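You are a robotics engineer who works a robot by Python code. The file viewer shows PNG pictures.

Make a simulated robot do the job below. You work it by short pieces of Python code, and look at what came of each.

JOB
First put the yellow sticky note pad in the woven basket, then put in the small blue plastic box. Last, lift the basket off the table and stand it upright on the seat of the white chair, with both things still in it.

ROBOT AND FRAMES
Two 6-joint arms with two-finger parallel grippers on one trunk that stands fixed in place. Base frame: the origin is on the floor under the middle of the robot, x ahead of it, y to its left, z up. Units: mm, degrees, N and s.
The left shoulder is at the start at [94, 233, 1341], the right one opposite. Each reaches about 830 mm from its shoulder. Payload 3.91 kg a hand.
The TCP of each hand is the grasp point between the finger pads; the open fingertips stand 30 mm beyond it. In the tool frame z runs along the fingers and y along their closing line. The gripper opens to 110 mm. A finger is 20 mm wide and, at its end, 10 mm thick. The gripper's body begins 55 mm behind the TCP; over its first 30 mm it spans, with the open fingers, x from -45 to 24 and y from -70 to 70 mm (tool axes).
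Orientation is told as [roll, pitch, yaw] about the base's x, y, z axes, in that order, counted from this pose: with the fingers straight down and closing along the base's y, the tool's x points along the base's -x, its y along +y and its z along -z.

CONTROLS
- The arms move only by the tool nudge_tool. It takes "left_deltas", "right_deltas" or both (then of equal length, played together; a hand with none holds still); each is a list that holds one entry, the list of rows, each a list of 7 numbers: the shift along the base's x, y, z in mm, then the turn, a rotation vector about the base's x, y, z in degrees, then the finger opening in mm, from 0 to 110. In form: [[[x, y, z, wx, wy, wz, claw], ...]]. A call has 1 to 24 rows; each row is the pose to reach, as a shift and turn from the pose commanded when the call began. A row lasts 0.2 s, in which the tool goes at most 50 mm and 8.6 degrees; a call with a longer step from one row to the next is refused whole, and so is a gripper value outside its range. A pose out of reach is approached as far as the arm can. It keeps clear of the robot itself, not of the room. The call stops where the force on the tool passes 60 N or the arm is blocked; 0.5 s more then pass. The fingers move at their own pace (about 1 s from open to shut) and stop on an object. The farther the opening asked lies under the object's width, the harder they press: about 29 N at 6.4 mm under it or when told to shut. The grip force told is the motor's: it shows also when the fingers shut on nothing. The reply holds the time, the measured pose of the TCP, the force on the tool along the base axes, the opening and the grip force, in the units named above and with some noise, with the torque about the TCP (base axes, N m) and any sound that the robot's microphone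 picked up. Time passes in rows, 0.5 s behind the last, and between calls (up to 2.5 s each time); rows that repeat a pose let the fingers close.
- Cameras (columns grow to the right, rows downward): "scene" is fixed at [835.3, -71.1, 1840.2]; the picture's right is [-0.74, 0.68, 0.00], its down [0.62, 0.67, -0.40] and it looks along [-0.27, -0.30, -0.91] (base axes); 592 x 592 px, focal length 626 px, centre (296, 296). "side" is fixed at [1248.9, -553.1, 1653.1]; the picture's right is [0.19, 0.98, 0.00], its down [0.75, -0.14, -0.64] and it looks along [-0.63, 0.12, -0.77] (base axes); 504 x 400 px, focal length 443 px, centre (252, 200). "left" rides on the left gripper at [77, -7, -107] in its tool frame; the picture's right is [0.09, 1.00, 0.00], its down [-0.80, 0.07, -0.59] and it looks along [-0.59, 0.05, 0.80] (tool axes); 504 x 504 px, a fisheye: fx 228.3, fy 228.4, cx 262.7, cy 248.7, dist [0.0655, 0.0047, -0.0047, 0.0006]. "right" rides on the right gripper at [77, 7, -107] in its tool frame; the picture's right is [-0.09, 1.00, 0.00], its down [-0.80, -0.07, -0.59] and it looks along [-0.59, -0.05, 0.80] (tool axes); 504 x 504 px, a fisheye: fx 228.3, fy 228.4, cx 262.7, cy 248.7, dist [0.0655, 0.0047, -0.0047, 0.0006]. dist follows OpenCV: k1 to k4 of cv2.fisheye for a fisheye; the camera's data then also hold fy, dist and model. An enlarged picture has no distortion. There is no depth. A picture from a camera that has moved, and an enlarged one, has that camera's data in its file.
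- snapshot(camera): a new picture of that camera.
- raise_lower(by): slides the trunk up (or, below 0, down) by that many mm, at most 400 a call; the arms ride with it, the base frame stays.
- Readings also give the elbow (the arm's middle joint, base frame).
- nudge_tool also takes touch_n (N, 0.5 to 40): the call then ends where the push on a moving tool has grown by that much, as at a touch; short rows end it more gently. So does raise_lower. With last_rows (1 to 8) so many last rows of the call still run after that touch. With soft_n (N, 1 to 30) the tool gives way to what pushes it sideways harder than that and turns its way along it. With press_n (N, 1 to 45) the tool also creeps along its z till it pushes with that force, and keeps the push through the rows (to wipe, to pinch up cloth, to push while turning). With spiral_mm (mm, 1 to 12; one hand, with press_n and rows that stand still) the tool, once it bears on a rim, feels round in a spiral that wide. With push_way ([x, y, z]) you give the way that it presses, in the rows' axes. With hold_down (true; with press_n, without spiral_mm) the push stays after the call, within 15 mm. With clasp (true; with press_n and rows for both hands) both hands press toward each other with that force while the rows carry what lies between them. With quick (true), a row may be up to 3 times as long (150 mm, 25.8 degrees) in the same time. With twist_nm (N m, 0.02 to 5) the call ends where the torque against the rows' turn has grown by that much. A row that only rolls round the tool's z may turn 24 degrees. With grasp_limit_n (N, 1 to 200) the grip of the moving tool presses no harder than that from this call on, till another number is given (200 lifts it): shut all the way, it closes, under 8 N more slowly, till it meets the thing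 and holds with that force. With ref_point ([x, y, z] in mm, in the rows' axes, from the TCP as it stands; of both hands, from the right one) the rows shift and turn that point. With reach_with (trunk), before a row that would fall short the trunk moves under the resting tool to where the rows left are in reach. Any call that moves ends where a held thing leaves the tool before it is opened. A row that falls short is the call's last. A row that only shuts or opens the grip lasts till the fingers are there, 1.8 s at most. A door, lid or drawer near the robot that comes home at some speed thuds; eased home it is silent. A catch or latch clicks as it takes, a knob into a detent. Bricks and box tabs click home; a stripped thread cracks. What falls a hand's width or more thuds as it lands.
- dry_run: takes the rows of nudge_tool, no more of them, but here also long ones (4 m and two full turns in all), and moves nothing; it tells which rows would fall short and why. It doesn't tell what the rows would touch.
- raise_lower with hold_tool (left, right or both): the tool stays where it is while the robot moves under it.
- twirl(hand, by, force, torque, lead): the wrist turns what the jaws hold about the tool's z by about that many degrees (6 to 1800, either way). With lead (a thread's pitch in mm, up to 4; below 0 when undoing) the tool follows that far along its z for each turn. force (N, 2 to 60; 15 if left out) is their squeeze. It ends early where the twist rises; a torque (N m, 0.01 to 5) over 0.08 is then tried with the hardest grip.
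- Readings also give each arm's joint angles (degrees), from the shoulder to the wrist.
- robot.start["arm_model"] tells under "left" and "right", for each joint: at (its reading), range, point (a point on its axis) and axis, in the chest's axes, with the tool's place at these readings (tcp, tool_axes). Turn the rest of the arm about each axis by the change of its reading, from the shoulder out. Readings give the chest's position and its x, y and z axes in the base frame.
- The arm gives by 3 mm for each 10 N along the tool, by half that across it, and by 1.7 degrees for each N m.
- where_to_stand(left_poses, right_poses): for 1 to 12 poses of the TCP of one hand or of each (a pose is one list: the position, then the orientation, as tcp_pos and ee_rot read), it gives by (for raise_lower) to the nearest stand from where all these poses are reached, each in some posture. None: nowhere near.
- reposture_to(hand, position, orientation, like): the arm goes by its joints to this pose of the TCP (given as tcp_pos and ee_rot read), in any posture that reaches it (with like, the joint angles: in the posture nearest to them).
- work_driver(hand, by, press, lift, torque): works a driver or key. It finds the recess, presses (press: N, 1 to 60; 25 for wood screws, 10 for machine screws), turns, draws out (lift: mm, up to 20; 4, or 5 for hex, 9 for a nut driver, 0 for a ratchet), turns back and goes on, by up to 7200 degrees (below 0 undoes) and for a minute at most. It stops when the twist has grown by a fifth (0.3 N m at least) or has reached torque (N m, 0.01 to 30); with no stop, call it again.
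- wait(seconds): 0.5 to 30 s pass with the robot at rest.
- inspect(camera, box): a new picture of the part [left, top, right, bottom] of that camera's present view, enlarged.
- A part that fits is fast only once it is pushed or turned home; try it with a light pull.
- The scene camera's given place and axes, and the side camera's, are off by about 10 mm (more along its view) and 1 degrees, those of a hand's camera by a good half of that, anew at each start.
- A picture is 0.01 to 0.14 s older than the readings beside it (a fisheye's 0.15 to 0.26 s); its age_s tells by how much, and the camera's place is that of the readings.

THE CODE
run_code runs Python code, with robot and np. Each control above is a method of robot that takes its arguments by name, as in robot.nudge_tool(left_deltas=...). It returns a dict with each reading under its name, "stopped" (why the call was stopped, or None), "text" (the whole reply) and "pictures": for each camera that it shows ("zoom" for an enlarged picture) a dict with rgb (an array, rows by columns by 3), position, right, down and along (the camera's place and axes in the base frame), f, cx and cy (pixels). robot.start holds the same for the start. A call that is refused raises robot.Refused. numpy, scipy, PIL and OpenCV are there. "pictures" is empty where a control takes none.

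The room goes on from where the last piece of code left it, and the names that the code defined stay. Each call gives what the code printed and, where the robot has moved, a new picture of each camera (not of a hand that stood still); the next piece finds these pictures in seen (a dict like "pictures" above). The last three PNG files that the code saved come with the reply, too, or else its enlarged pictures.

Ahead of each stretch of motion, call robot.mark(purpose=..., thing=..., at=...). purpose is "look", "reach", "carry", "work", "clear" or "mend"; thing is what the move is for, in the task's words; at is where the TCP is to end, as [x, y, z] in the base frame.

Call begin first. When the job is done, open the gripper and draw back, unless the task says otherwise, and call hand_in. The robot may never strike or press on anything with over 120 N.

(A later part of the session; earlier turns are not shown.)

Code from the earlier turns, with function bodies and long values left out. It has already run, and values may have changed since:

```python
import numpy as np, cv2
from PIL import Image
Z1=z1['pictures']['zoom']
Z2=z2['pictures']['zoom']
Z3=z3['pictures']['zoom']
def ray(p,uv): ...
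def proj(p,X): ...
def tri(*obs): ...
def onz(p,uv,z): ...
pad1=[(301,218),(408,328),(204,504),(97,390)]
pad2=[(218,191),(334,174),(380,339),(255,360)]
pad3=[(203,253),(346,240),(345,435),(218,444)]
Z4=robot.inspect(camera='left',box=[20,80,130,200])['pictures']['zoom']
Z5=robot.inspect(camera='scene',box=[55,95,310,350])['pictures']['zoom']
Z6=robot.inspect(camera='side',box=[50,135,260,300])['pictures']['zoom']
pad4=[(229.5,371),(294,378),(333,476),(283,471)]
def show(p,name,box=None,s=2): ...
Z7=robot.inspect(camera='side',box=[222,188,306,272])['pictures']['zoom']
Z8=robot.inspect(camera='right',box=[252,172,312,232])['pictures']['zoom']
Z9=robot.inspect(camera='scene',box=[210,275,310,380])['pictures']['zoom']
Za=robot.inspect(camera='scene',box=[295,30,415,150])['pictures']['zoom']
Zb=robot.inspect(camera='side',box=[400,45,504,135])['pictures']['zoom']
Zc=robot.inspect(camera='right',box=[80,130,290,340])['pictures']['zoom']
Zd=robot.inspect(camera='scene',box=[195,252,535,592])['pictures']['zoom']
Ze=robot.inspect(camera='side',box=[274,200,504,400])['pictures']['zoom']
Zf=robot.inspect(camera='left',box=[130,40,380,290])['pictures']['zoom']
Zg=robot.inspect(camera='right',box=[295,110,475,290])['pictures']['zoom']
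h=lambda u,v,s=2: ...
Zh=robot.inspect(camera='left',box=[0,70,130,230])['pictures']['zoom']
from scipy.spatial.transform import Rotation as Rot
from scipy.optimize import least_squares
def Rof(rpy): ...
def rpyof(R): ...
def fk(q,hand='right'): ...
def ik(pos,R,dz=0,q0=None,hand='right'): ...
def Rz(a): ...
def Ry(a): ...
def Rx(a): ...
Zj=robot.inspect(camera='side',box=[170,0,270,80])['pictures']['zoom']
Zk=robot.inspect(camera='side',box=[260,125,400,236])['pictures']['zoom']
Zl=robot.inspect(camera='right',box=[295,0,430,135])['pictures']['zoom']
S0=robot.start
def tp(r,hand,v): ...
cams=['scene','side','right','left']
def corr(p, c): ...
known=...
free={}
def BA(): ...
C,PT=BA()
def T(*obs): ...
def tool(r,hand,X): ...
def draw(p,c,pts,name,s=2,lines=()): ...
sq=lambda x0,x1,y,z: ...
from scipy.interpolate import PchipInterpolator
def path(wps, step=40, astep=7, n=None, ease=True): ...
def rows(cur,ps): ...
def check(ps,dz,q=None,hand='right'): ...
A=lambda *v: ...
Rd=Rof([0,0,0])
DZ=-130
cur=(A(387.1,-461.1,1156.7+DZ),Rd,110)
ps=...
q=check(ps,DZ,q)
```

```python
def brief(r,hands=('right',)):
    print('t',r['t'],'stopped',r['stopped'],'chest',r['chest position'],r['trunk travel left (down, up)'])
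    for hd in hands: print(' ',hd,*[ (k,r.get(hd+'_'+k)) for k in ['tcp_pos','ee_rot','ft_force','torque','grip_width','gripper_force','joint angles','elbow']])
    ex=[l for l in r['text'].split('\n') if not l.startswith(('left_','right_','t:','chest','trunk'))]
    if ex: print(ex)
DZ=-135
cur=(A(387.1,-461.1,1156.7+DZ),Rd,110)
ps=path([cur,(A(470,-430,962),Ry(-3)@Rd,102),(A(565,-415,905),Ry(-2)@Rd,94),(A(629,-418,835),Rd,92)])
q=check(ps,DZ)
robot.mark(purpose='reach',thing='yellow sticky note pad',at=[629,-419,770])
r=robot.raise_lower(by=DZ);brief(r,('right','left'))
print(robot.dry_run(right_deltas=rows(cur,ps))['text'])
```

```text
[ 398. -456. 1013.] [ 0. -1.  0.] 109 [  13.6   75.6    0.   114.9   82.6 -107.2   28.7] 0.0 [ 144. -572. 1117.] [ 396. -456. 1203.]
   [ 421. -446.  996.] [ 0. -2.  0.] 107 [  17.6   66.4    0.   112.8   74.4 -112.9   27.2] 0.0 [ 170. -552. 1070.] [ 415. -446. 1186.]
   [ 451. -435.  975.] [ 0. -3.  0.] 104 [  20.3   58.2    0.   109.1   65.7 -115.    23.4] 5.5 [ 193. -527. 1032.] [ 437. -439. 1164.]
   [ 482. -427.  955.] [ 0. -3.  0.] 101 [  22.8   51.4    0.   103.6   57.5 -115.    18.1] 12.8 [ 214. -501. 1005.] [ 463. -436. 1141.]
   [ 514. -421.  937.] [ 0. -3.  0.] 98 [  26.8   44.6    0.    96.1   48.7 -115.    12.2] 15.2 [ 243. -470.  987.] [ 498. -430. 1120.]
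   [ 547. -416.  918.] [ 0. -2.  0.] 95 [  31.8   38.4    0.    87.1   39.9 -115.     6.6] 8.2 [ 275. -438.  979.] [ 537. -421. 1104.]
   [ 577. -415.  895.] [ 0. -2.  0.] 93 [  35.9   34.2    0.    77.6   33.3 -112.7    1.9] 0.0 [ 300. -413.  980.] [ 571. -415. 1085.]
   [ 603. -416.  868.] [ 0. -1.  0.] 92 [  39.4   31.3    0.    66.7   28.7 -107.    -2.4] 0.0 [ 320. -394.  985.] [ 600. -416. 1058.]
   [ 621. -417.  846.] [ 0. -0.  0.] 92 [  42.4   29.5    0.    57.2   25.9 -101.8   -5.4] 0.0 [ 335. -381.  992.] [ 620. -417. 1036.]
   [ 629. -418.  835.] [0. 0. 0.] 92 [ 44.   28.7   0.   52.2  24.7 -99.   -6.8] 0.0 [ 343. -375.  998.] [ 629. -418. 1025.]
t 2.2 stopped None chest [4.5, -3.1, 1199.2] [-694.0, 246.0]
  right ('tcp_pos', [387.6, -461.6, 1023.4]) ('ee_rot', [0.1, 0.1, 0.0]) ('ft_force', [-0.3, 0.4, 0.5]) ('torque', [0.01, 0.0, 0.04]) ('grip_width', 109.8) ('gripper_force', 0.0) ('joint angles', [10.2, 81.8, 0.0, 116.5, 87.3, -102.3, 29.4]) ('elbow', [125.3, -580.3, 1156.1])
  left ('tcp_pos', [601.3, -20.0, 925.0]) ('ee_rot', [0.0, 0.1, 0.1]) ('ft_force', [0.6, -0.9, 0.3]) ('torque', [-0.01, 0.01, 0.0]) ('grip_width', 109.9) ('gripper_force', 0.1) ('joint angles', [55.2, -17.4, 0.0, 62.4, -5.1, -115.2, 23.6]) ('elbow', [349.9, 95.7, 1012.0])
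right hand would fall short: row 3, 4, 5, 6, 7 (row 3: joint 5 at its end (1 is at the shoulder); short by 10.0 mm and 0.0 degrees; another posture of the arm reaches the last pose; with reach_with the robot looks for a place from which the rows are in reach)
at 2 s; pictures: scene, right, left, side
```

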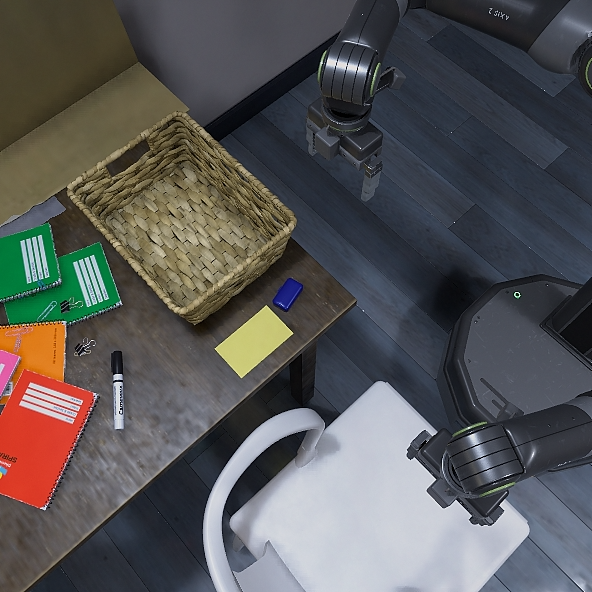

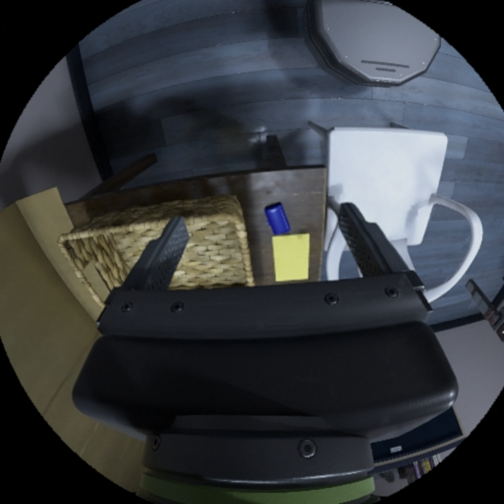

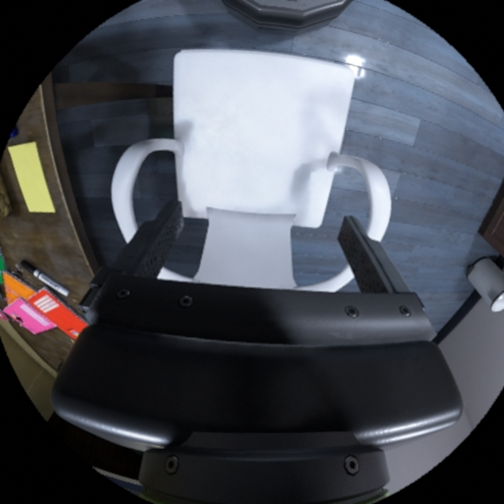

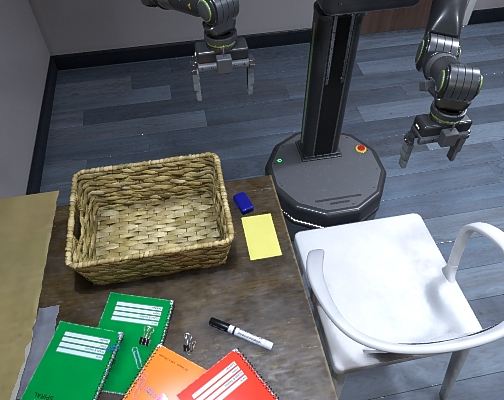

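```python
S1=r
Y1=robot.inspect(camera='right',box=[235,190,335,290])['pictures']['zoom']
Y2=robot.inspect(camera='left',box=[105,30,400,325])['pictures']['zoom']
Y3=robot.inspect(camera='right',box=[55,150,265,360])['pictures']['zoom']
Y4=robot.inspect(camera='right',box=[305,110,490,295])['pictures']['zoom']
cur=(A(*r['right_tcp_pos']),Rd,110)
ps=path([cur,(A(470,-430,962),Ry(-9)@Rd,102),(A(560,-415,905),Ry(-7)@Rd,94),(A(629,-418,835),Rd,92)])
d=robot.dry_run(right_deltas=rows(cur,ps))['text'];print(d)
if 'short' not in d:
    r=robot.nudge_tool(right_deltas=rows(cur,ps));brief(r);S2=r;cur=ps[-1]
    Y5=robot.inspect(camera='right',box=[150,90,370,310])['pictures']['zoom']
    show(Y5,'c.png')
show(Y1,'a.png');show(Y2,'b.png')
```

```text
every row is in reach
t 5.3 stopped None chest [5.3, -1.5, 1198.9] [-694.0, 246.0]
  right ('tcp_pos', [628.9, -416.0, 832.4]) ('ee_rot', [0.0, -0.2, 0.3]) ('ft_force', [-0.8, -0.6, -1.0]) ('torque', [0.0, -0.01, 0.02]) ('grip_width', 91.8) ('gripper_force', 0.2) ('joint angles', [42.7, 28.5, 0.0, 54.7, 24.8, -99.5, -6.2]) ('elbow', [335.3, -375.3, 996.9])
["right joints allow a turn about the tool's z of: [170.0, -160.0]"]
at 5 s; pictures: scene, right, side, c.png, a.png, b.png
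```

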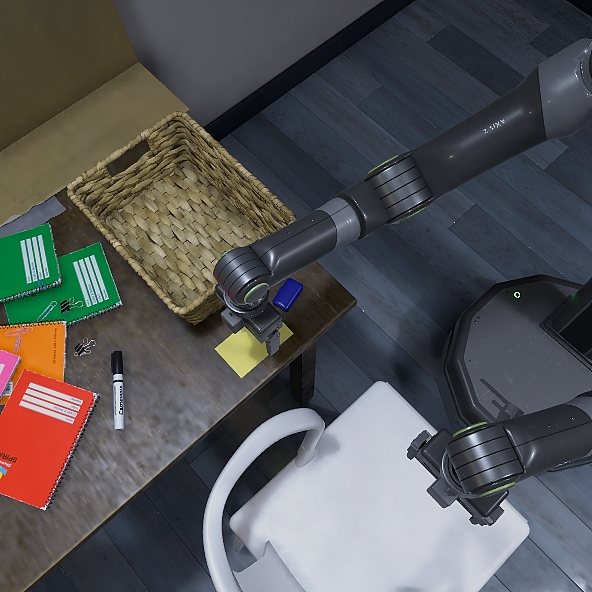

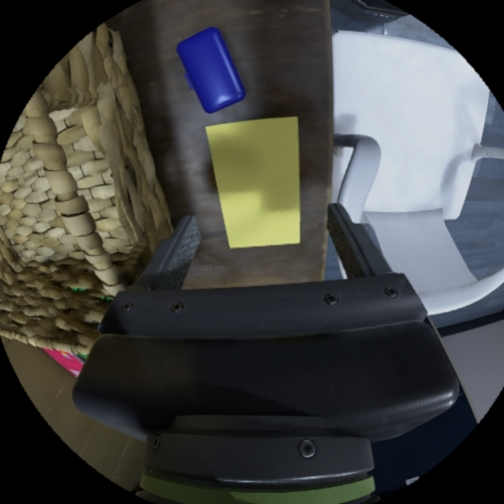

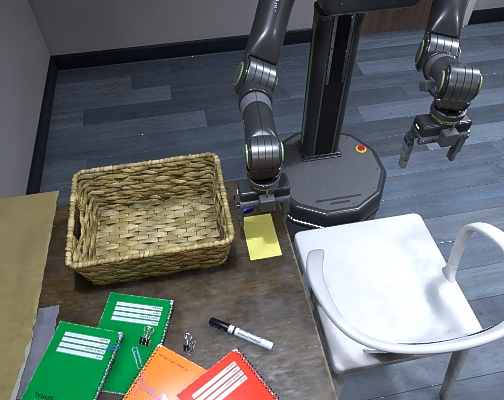

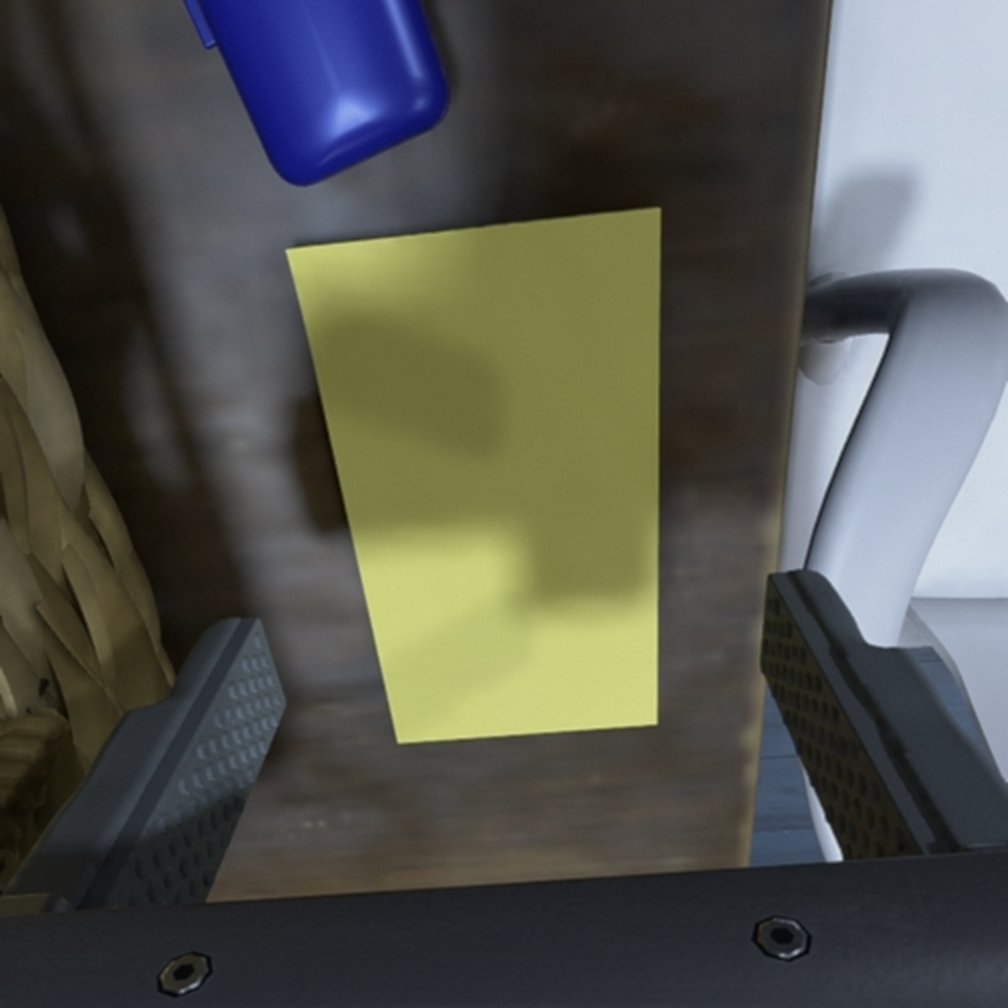

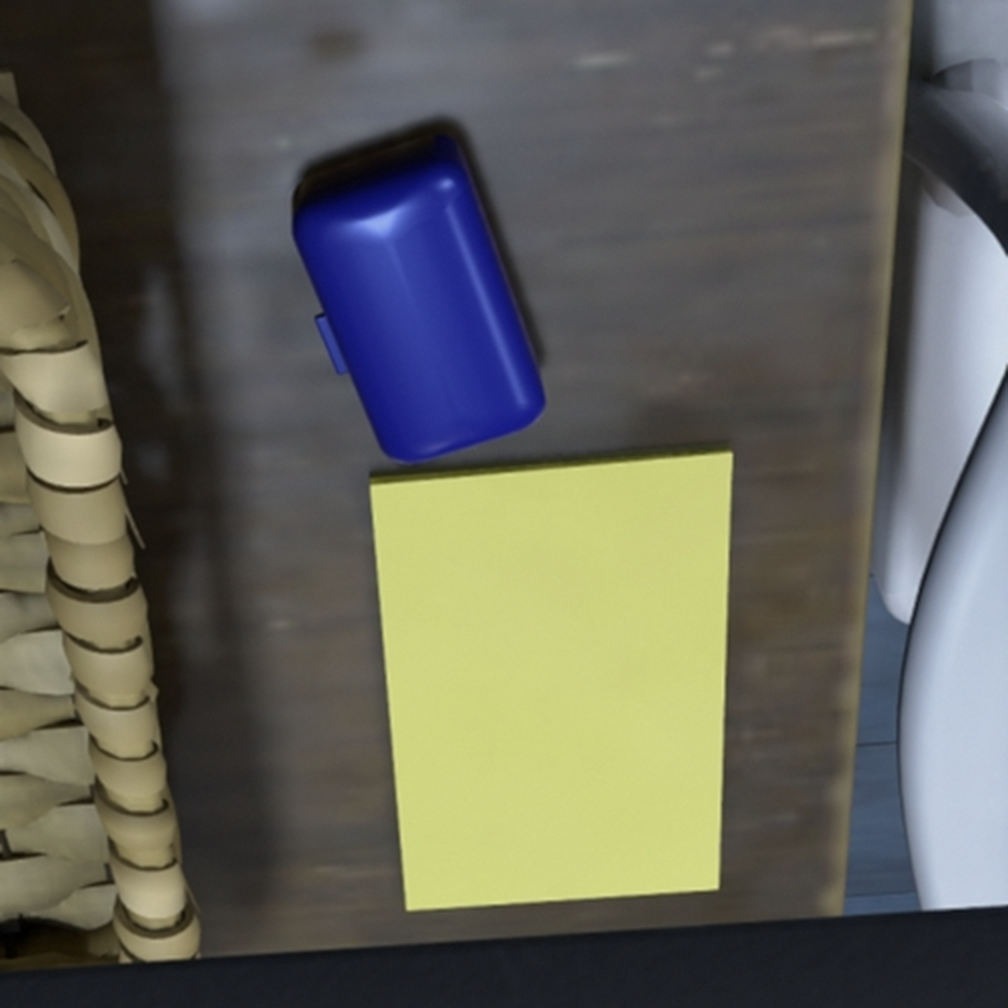

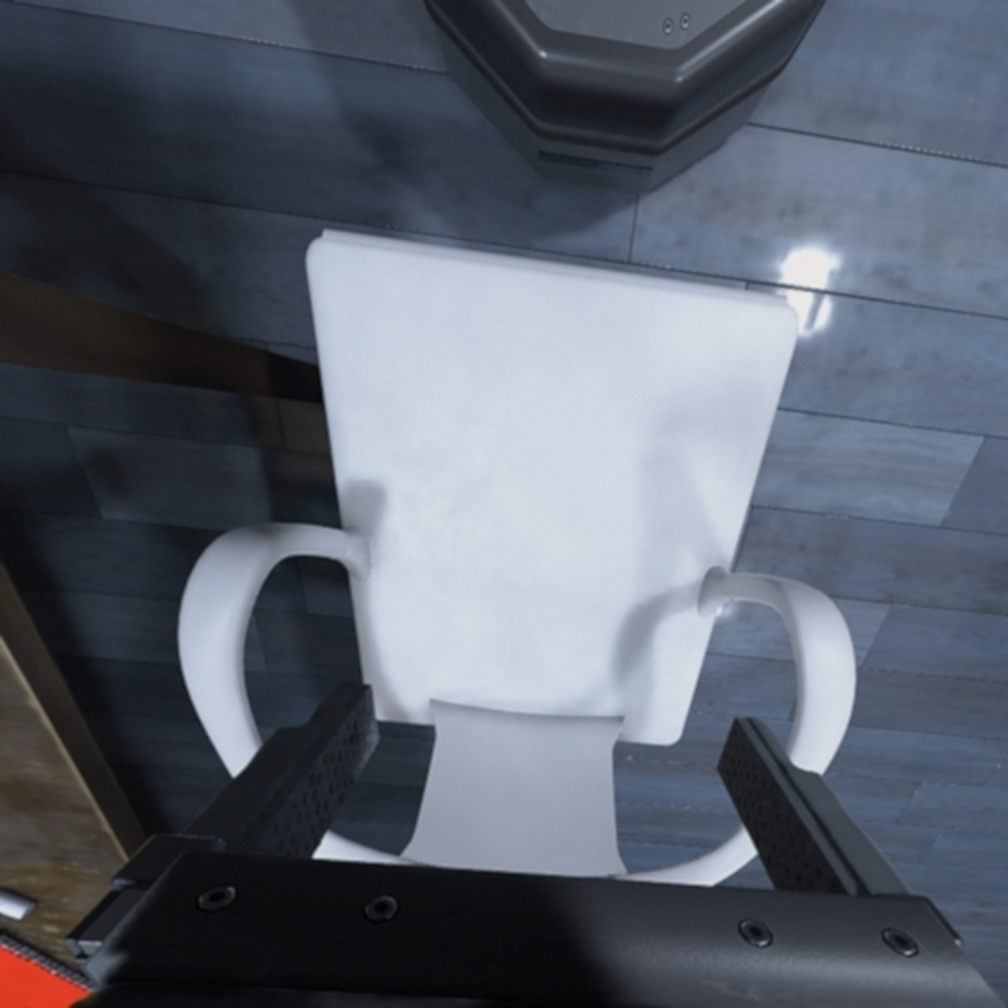

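```python
for i,uv in enumerate([(286,250),(661,208),(657,724),(398,743)]): free['pad%d'%i].append(('right',Y5,h(*uv)))
for i,uv in enumerate([(371,485),(733,452),(719,889),(407,910)]): free['pad%d'%i].append(('right',Y1,h(*uv)))
free['tab0'].append(('right',Y1,h(316,318)));free['tab1']+= [('right',Y1,h(337,373)),('right',Y5,h(205,49))]
free['plate'].append(('left',Y2,h(430,699)));free['plate2'].append(('left',Y2,h(625,717)))
free['seatc1'].append(('left',Y2,h(324,230)));free['post+r'].append(('left',Y2,h(703,616)))
known+=[('right',Y5,h(259,618),S2,'right',(1,-45.9)),('right',Y5,h(286,704),S2,'right',(-1,-45.9)),('right',Y5,h(768,576),S2,'right',(1,45.9)),('right',Y5,h(761,668),S2,'right',(-1,45.9))]
C,PT=BA()
print(Y5['position'],tp(S2,'right',[77,7,-107]))
Y6=robot.inspect(camera='right',box=[150,10,280,140])['pictures']['zoom']
Y7=robot.inspect(camera='right',box=[0,10,200,350])['pictures']['zoom']
Y8=robot.inspect(camera='right',box=[315,15,504,330])['pictures']['zoom']
show(Y6,'a.png');show(Y7,'b.png');show(Y8,'c.png')
```

```text
scene right -1 -55 [-0.2  0.2  0. ]
scene right 1 -55 [-0.   0.1 -0. ]
scene right -1 55 [-0.1 -0.9  0.5]
side left 1 55 [-0.7 -0.6  0.1]
side left -1 55 [-0.5 -0.8 -0.2]
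side left -1 -55 [-0.1  1.   0.9]
side right -1 -55 [-0.5  0.6  0.8]
side right -1 55 [-0.4 -0.8  0.5]
right right 1 -55 [-0.3  1.2 -0.7]
right right -1 -55 [ 0.1  0.8 -0.3]
right right 1 55 [-0.5 -1.  -0.6]
right right -1 55 [ 0.8 -0.5  0.3]
left left 1 -55 [ 0.2  0.3 -0. ]
left left -1 -55 [-0.3  0.4 -0.3]
left left 1 55 [ 0.  -0.6 -0.3]
left left -1 55 [ 0.2 -0.7 -0.2]
right right 1 -45.9 [0.9 1.  0.1]
right right -1 -45.9 [0.7 1.  0.1]
right right 1 45.9 [ 0.2 -0.2  0. ]
right right -1 45.9 [ 0.1 -0.4 -0.1]
pad1 left [ 0.2 -1.2  1. ]
plate left [-1.2 -1.1 -0.3]
plate left [1.6 1.6 0.4]
plate2 left [1.4 0.9 0.9]
post+r side [-0.2 -1.5 -0.8]
post+r left [-0.2  1.7  0.5]
scene [ 0.06 -0.48  0.33  3.32  0.23  8.24]
side [-0.53 -0.11  0.24 -5.09  3.29 11.28]
right [ 0.01 -0.49  0.3   1.69 -0.78 -2.55]
left [ 0.07  0.29 -0.43 -2.28 -0.1   3.43]
w 9.495965023519096
pad0 [ 566.7 -457.3  743. ]
pad1 [ 566.8 -381.3  741.2]
pad2 [ 693.  -381.8  742.3]
pad3 [ 693.3 -457.5  741.5]
tab0 [ 521.7 -465.2  750.5]
tab1 [ 534.9 -462.   750.3]
led [ -75.6 -185.3  258.9]
s1 [  51.9 -213.7  257.9]
s2 [  65.9 -210.   255.7]
s3 [ 163.3 -149.6  256.6]
s4 [ 51.  216.3 257.4]
plate [ 839.7 -167.   409. ]
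plate2 [840.8 107.5 410. ]
seatc1 [ 402.7 -240.   395.8]
seatc2 [404.  182.  394.3]
post+r [692.  180.3 406.1]
[ 552.1 -409.3  939.1] [ 551.49137827 -409.40521834  939.13056796]
at 5 s; pictures: a.png, b.png, c.png
```

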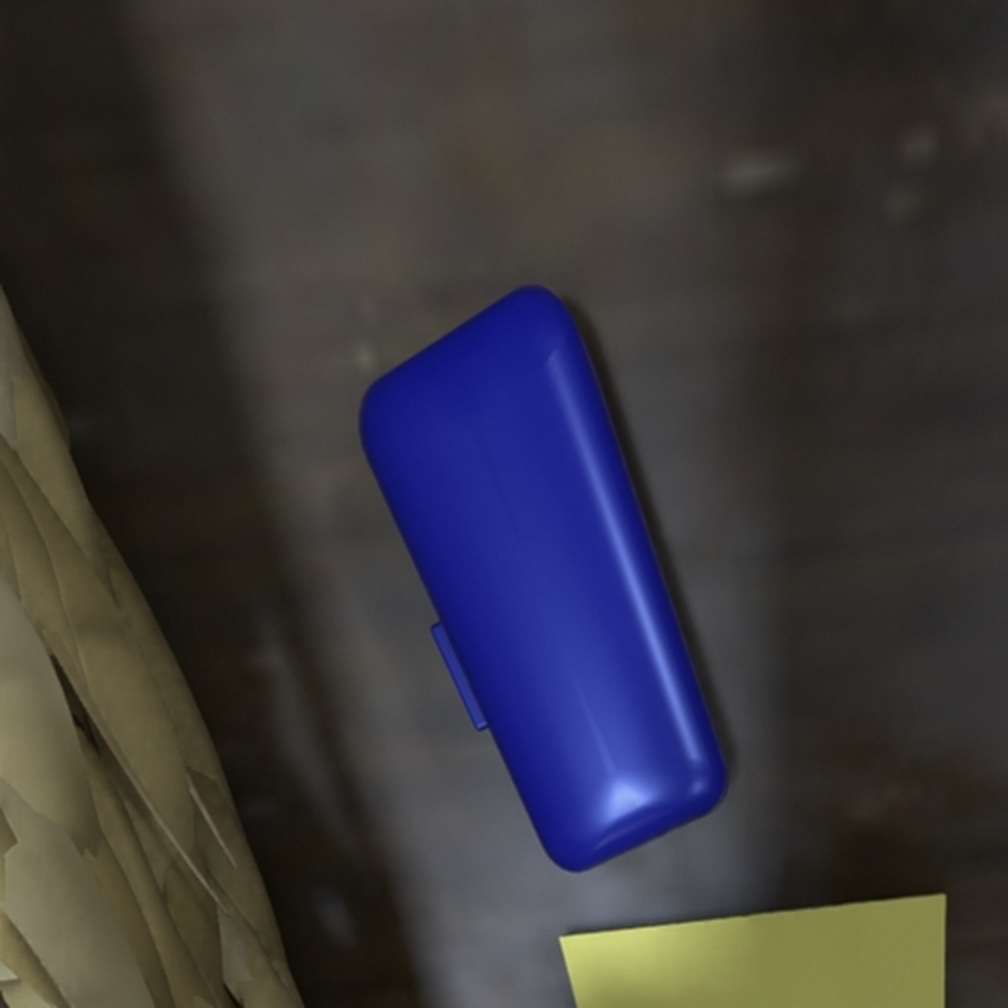

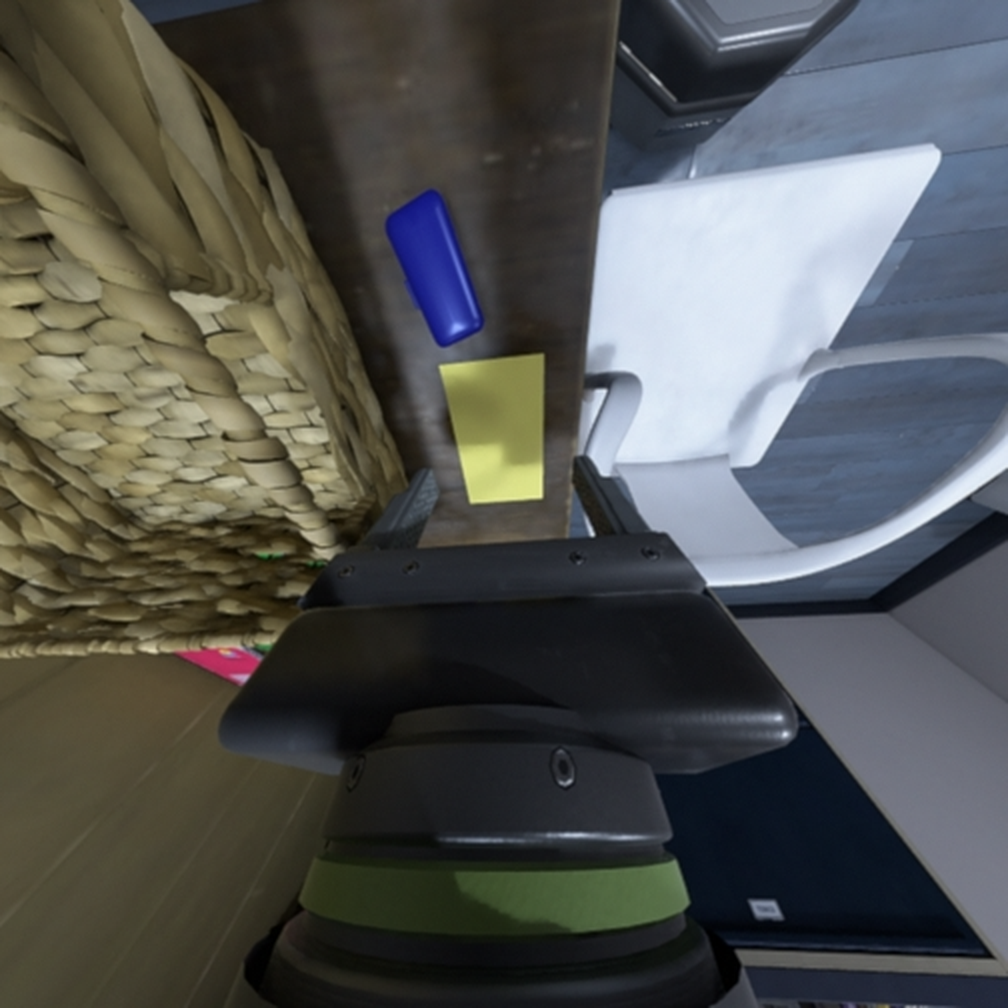

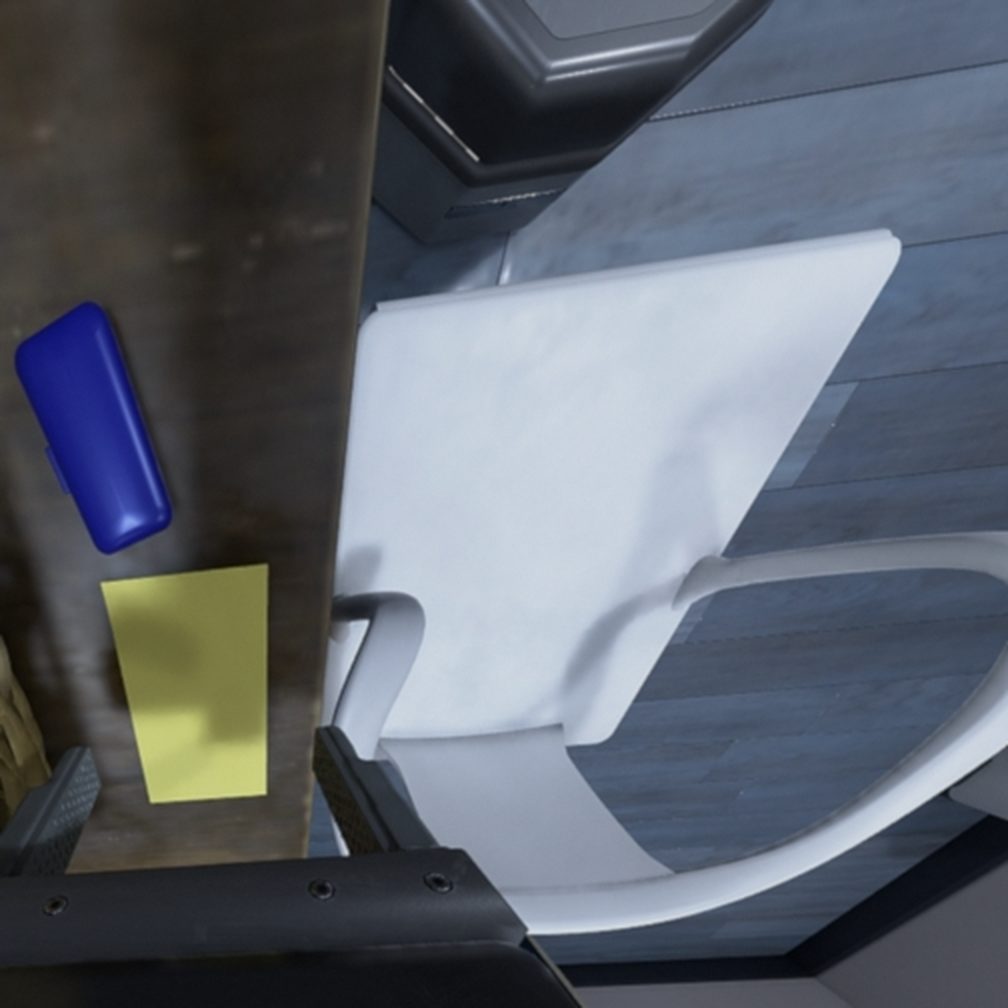

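```python
zs=[-20,-40,-52,-56,-58.5]+list(np.arange(-60,-71,-1.0))
rw=[[0.7,-2.8 if i else -1.5,float(z),0,0,-0.3,92] for i,z in enumerate(zs)]
r=robot.nudge_tool(right_deltas=[rw],touch_n=3);brief(r)
W1=robot.inspect(camera='right',box=[150,110,370,330])['pictures']['zoom']
W2=robot.inspect(camera='side',box=[222,188,306,272])['pictures']['zoom']
show(W1,'a.png');show(W2,'b.png')
```

```text
t 10.0 stopped stopped in row 13 (right hand): the force on the tool changed by as much as was asked; the commanded pose now lies on the row's line, as far along as the tool got chest [4.9, -1.3, 1198.9] [-694.0, 246.0]
  right ('tcp_pos', [627.8, -418.1, 770.0]) ('ee_rot', [0.0, -0.1, -0.3]) ('ft_force', [-0.4, -0.9, 1.9]) ('torque', [-0.05, 0.01, -0.04]) ('grip_width', 91.7) ('gripper_force', 0.0) ('joint angles', [43.0, 26.1, 0.0, 42.2, 22.7, -87.9, -9.2]) ('elbow', [343.0, -361.2, 990.8])
["right joints allow a turn about the tool's z of: [180.0, -160.0]", "stopped in row 13 (right hand): the force on the tool changed by as much as was asked; the commanded pose now lies on the row's line, as far along as the tool got"]
at 10 s; pictures: scene, right, side, a.png, b.png
```

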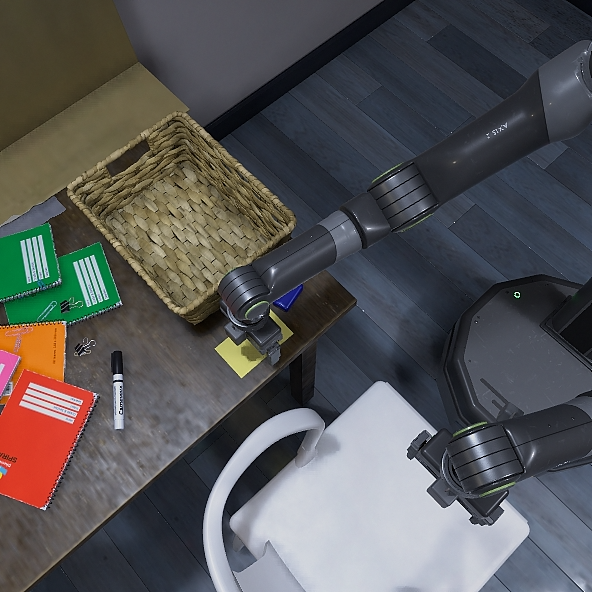

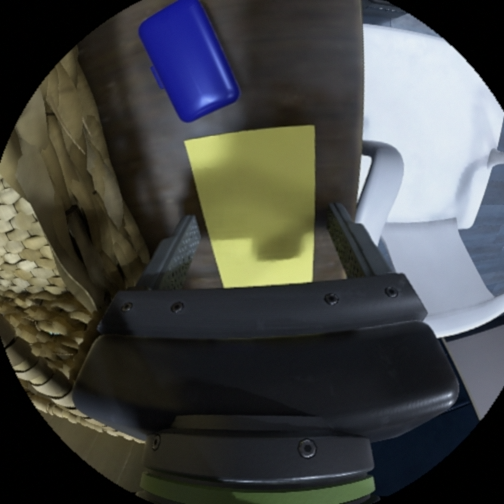

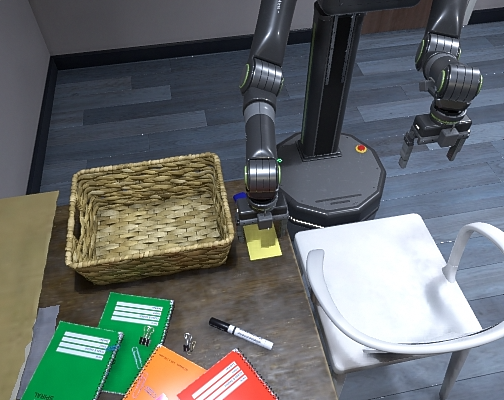

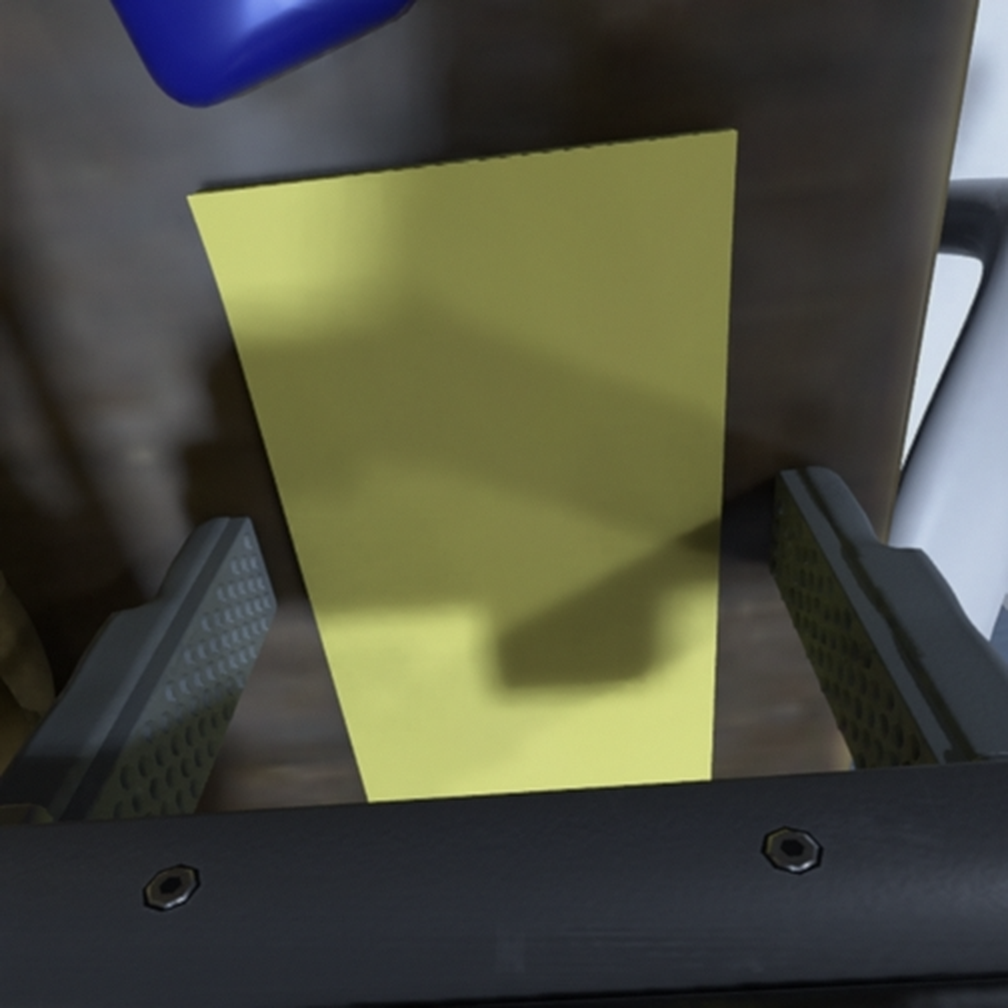

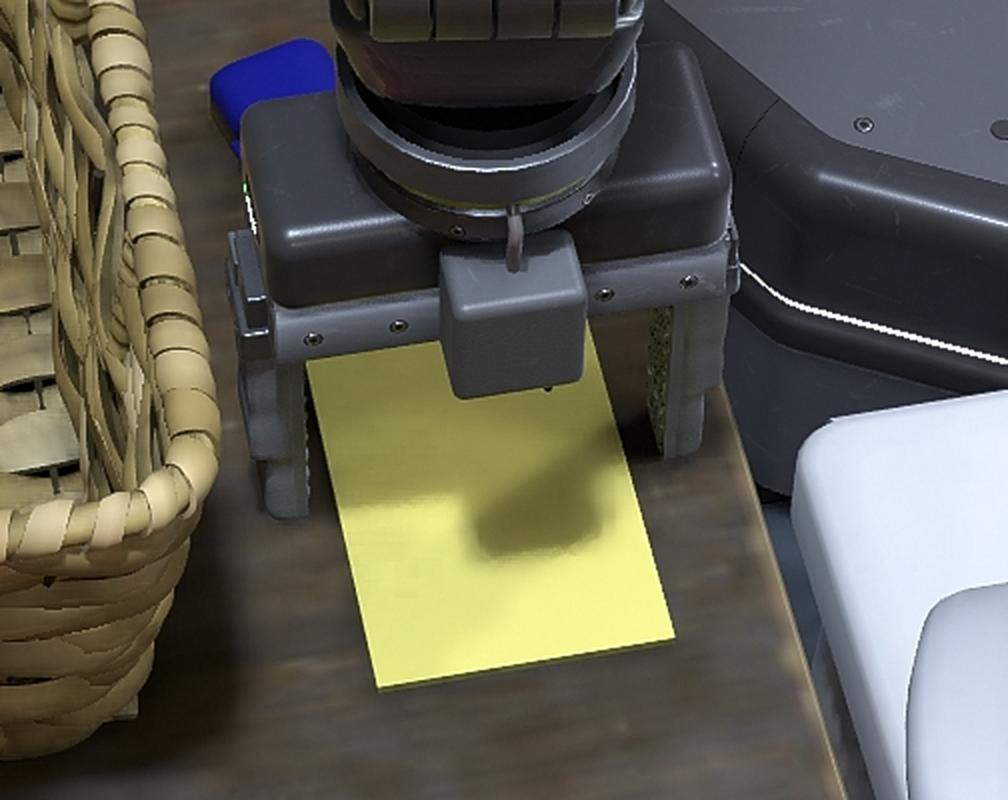

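```python
r=robot.nudge_tool(right_deltas=[[[0,0,0,0,0,0,0]]],grasp_limit_n=12);brief(r)
W1=robot.inspect(camera='right',box=[150,110,370,330])['pictures']['zoom']
W2=robot.inspect(camera='side',box=[222,188,306,272])['pictures']['zoom']
show(W1,'a.png');show(W2,'b.png')
cur=(A(*r['right_tcp_pos']),Rd,0)
ps=path([cur,(A(620,-420,870),Rd,0),(A(598,-455,930),Rd,0),(A(572,-570,932),Rd,0),(A(564,-608,885),Rd,0),(A(564,-610,825),Rd,0)],step=36)
print(len(ps),robot.dry_run(right_deltas=rows(cur,ps+[(A(564,-610,778),Rd,0)]))['text'])
```

```text
t 11.5 stopped None chest [4.8, -1.3, 1198.9] [-694.0, 246.0]
  right ('tcp_pos', [628.0, -418.5, 770.0]) ('ee_rot', [0.0, 0.2, -0.3]) ('ft_force', [-0.6, -0.3, 3.1]) ('torque', [-0.09, 0.01, -0.06]) ('grip_width', 76.1) ('gripper_force', 10.9) ('joint angles', [43.2, 26.1, 0.0, 41.7, 22.7, -87.8, -9.3]) ('elbow', [339.3, -360.6, 991.6])
["right joints allow a turn about the tool's z of: [180.0, -160.0]"]
14 right hand would fall short: row 15 (row 15: joint 3 at its end (1 is at the shoulder); short by 12.0 mm and 0.0 degrees; the last pose is in reach with the trunk moved by -50.0 mm; with reach_with the robot looks for a place from which the rows are in reach)
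at 12 s; pictures: scene, right, side, a.png, b.png
```

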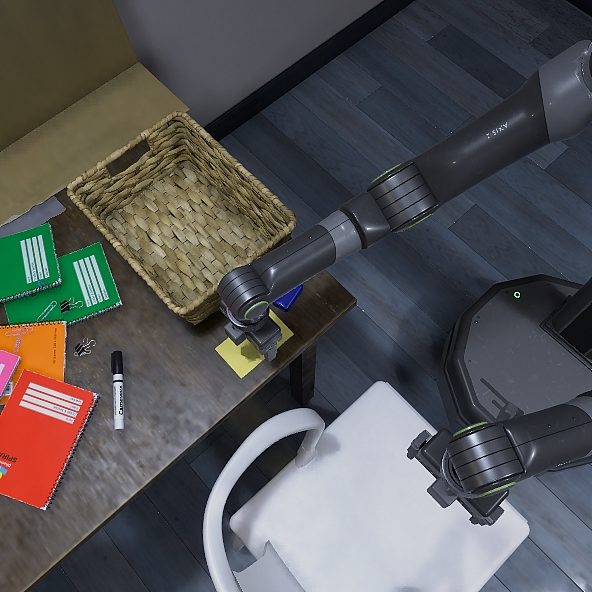

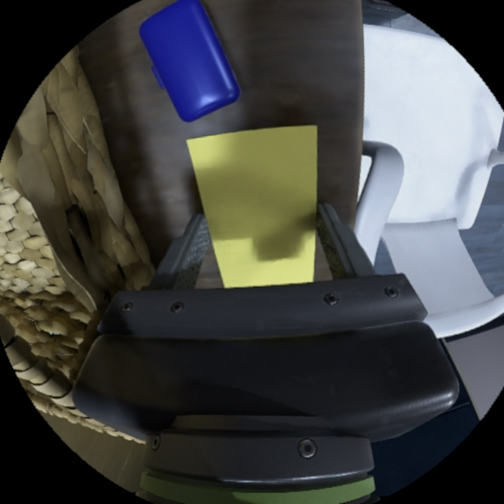

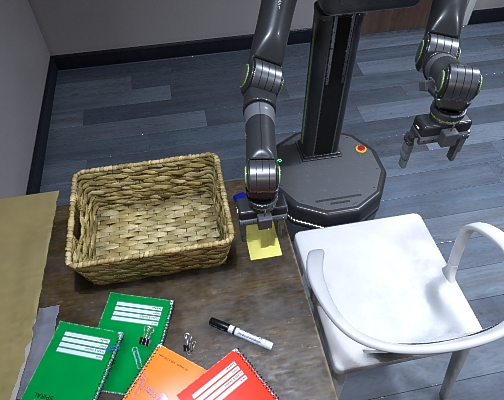

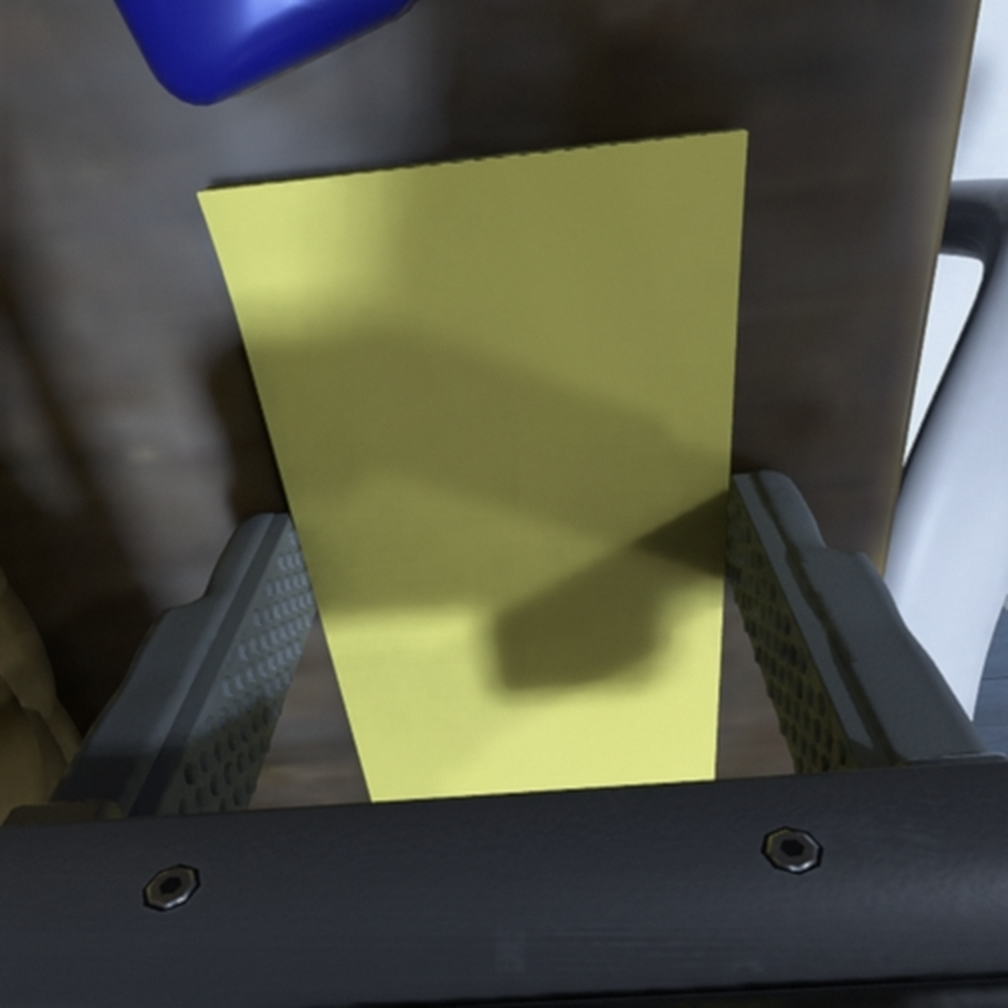

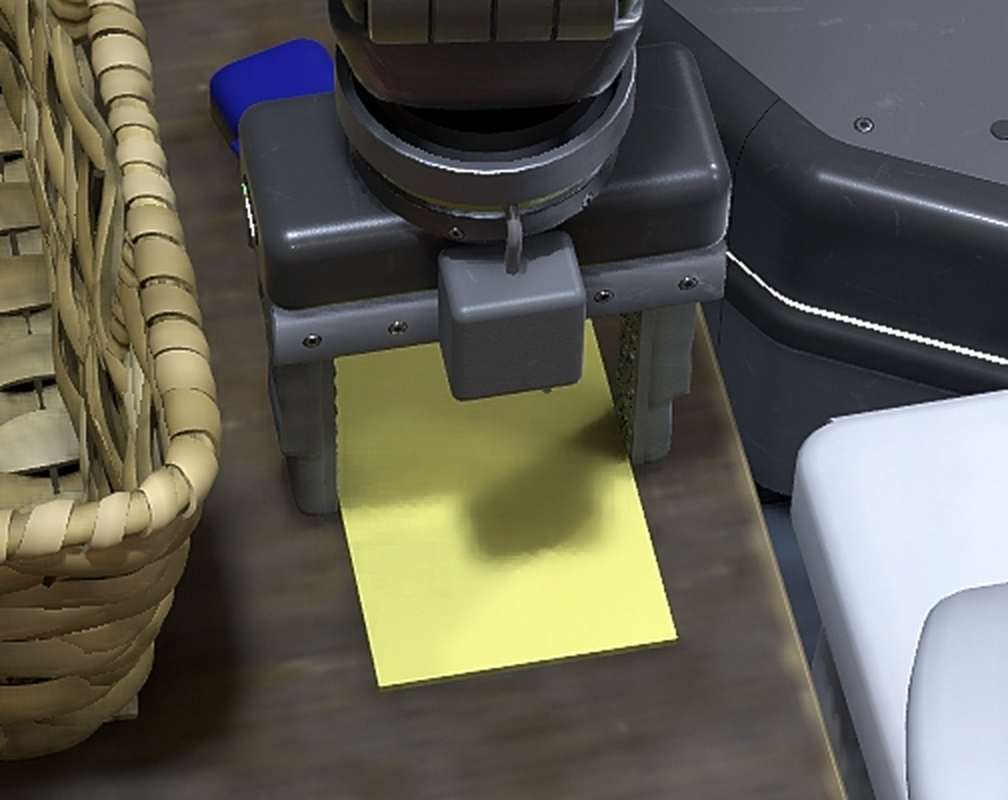

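```python
for uv in [(116,178),(250,162),(385,146),(406,250)]: print('side floor',onz(corr(Z6,C['side']),uv,750))
for uv in [(300,155),(400,248),(495,335),(118,285)]: print('scene floor',onz(corr(Z5,C['scene']),uv,750))
for uv in [(826,400),(840,480),(848,580),(700,592)]: print('right floor',onz(corr(Zc,C['right']),h(*uv),750))
for x,y in [(558,-592),(560,-588),(555,-590),(552,-595)]:
    ps=path([cur,(A(620,-420,870),Rd,0),(A(598,-455,930),Rd,0),(A(x+10,y+35,932),Rd,0),(A(x,y+1,885),Rd,0),(A(x,y,815),Rd,0)],step=36)
    print(x,y,len(ps),robot.dry_run(right_deltas=rows(cur,ps+[(A(x,y,776),Rd,0)]))['text'],ik(A(x,y,776),Rd,DZ,r['right_joint angles']))
```

```text
side floor [ 470.2 -814.7  750. ]
side floor [ 475.6 -672.2  750. ]
side floor [ 481.4 -525.3  750. ]
side floor [ 622.9 -522.5  750. ]
scene floor [ 478.1 -816.3  750. ]
scene floor [ 475.3 -679.5  750. ]
scene floor [ 471.9 -558.3  750. ]
scene floor [ 678.2 -817.2  750. ]
right floor [ 536.3 -522.3  750. ]
right floor [ 597.1 -521.4  750. ]
right floor [ 684.5 -527.3  750. ]
right floor [ 685.  -643.1  750. ]
558 -592 14 every row is in reach (array([ 42.1,  42.3,   0. ,  27.2,  34.3, -80.6, -28.6]), 0.0, array([ 315., -446., 1030.]), array([ 558., -592.,  966.]))
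560 -588 14 every row is in reach (array([ 42. ,  42. ,   0. ,  28. ,  34.1, -80.9, -28. ]), 0.0, array([ 315., -445., 1028.]), array([ 560., -588.,  966.]))
555 -590 14 every row is in reach (array([ 40.5,  42.4,   0. ,  30.3,  34.8, -81.8, -27.4]), 0.0, array([ 308., -449., 1024.]), array([ 555., -590.,  966.]))
552 -595 14 every row is in reach (array([ 40.4,  42.9,   0. ,  29.7,  35.2, -81.5, -28.1]), 0.0, array([ 307., -451., 1025.]), array([ 552., -595.,  966.]))
at 12 s; pictures: scene, side
```

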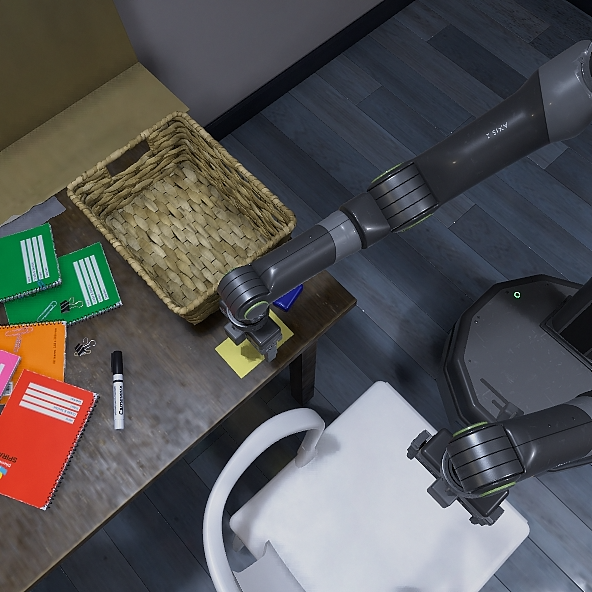

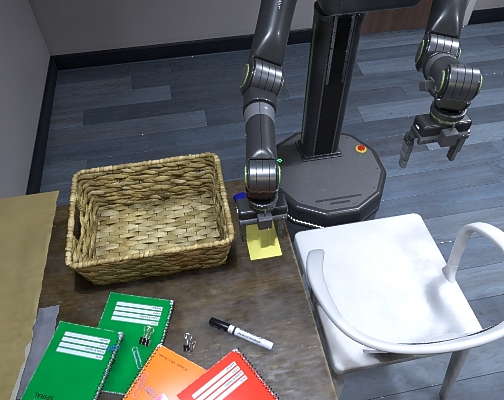

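```python
x,y=556,-594
ps=[(cur[0]+[0,0,5],Rd,0)]+path([(cur[0]+[0,0,5],Rd,0),(A(620,-420,880),Rd,0),(A(598,-458,932),Rd,0),(A(x+10,y+33,932),Rd,0),(A(x,y+1,885),Rd,0),(A(x,y,808),Rd,0)],step=36)
d=robot.dry_run(right_deltas=rows(cur,ps))['text'];print(d)
if 'short' not in d:
    robot.mark(purpose='carry',thing='yellow sticky note pad',at=[x,y,781])
    r=robot.nudge_tool(right_deltas=rows(cur,ps));brief(r);S3=r
    W3=robot.inspect(camera='right',box=[120,40,400,320])['pictures']['zoom']
    W4=robot.inspect(camera='side',box=[110,130,260,280])['pictures']['zoom']
    show(W3,'a.png');show(W4,'b.png')
```

```text
every row is in reach
t 15.5 stopped None chest [6.2, -3.0, 1199.5] [-694.0, 246.0]
  right ('tcp_pos', [555.8, -596.2, 807.3]) ('ee_rot', [0.0, 0.2, -0.3]) ('ft_force', [0.6, 0.3, -0.5]) ('torque', [-0.01, 0.02, -0.03]) ('grip_width', 75.9) ('gripper_force', 11.1) ('joint angles', [38.5, 44.7, 0.0, 38.4, 36.6, -87.6, -24.5]) ('elbow', [292.8, -459.6, 1032.1])
["right joints allow a turn about the tool's z of: [190.0, -140.0]"]
at 15 s; pictures: scene, right, side, a.png, b.png
```

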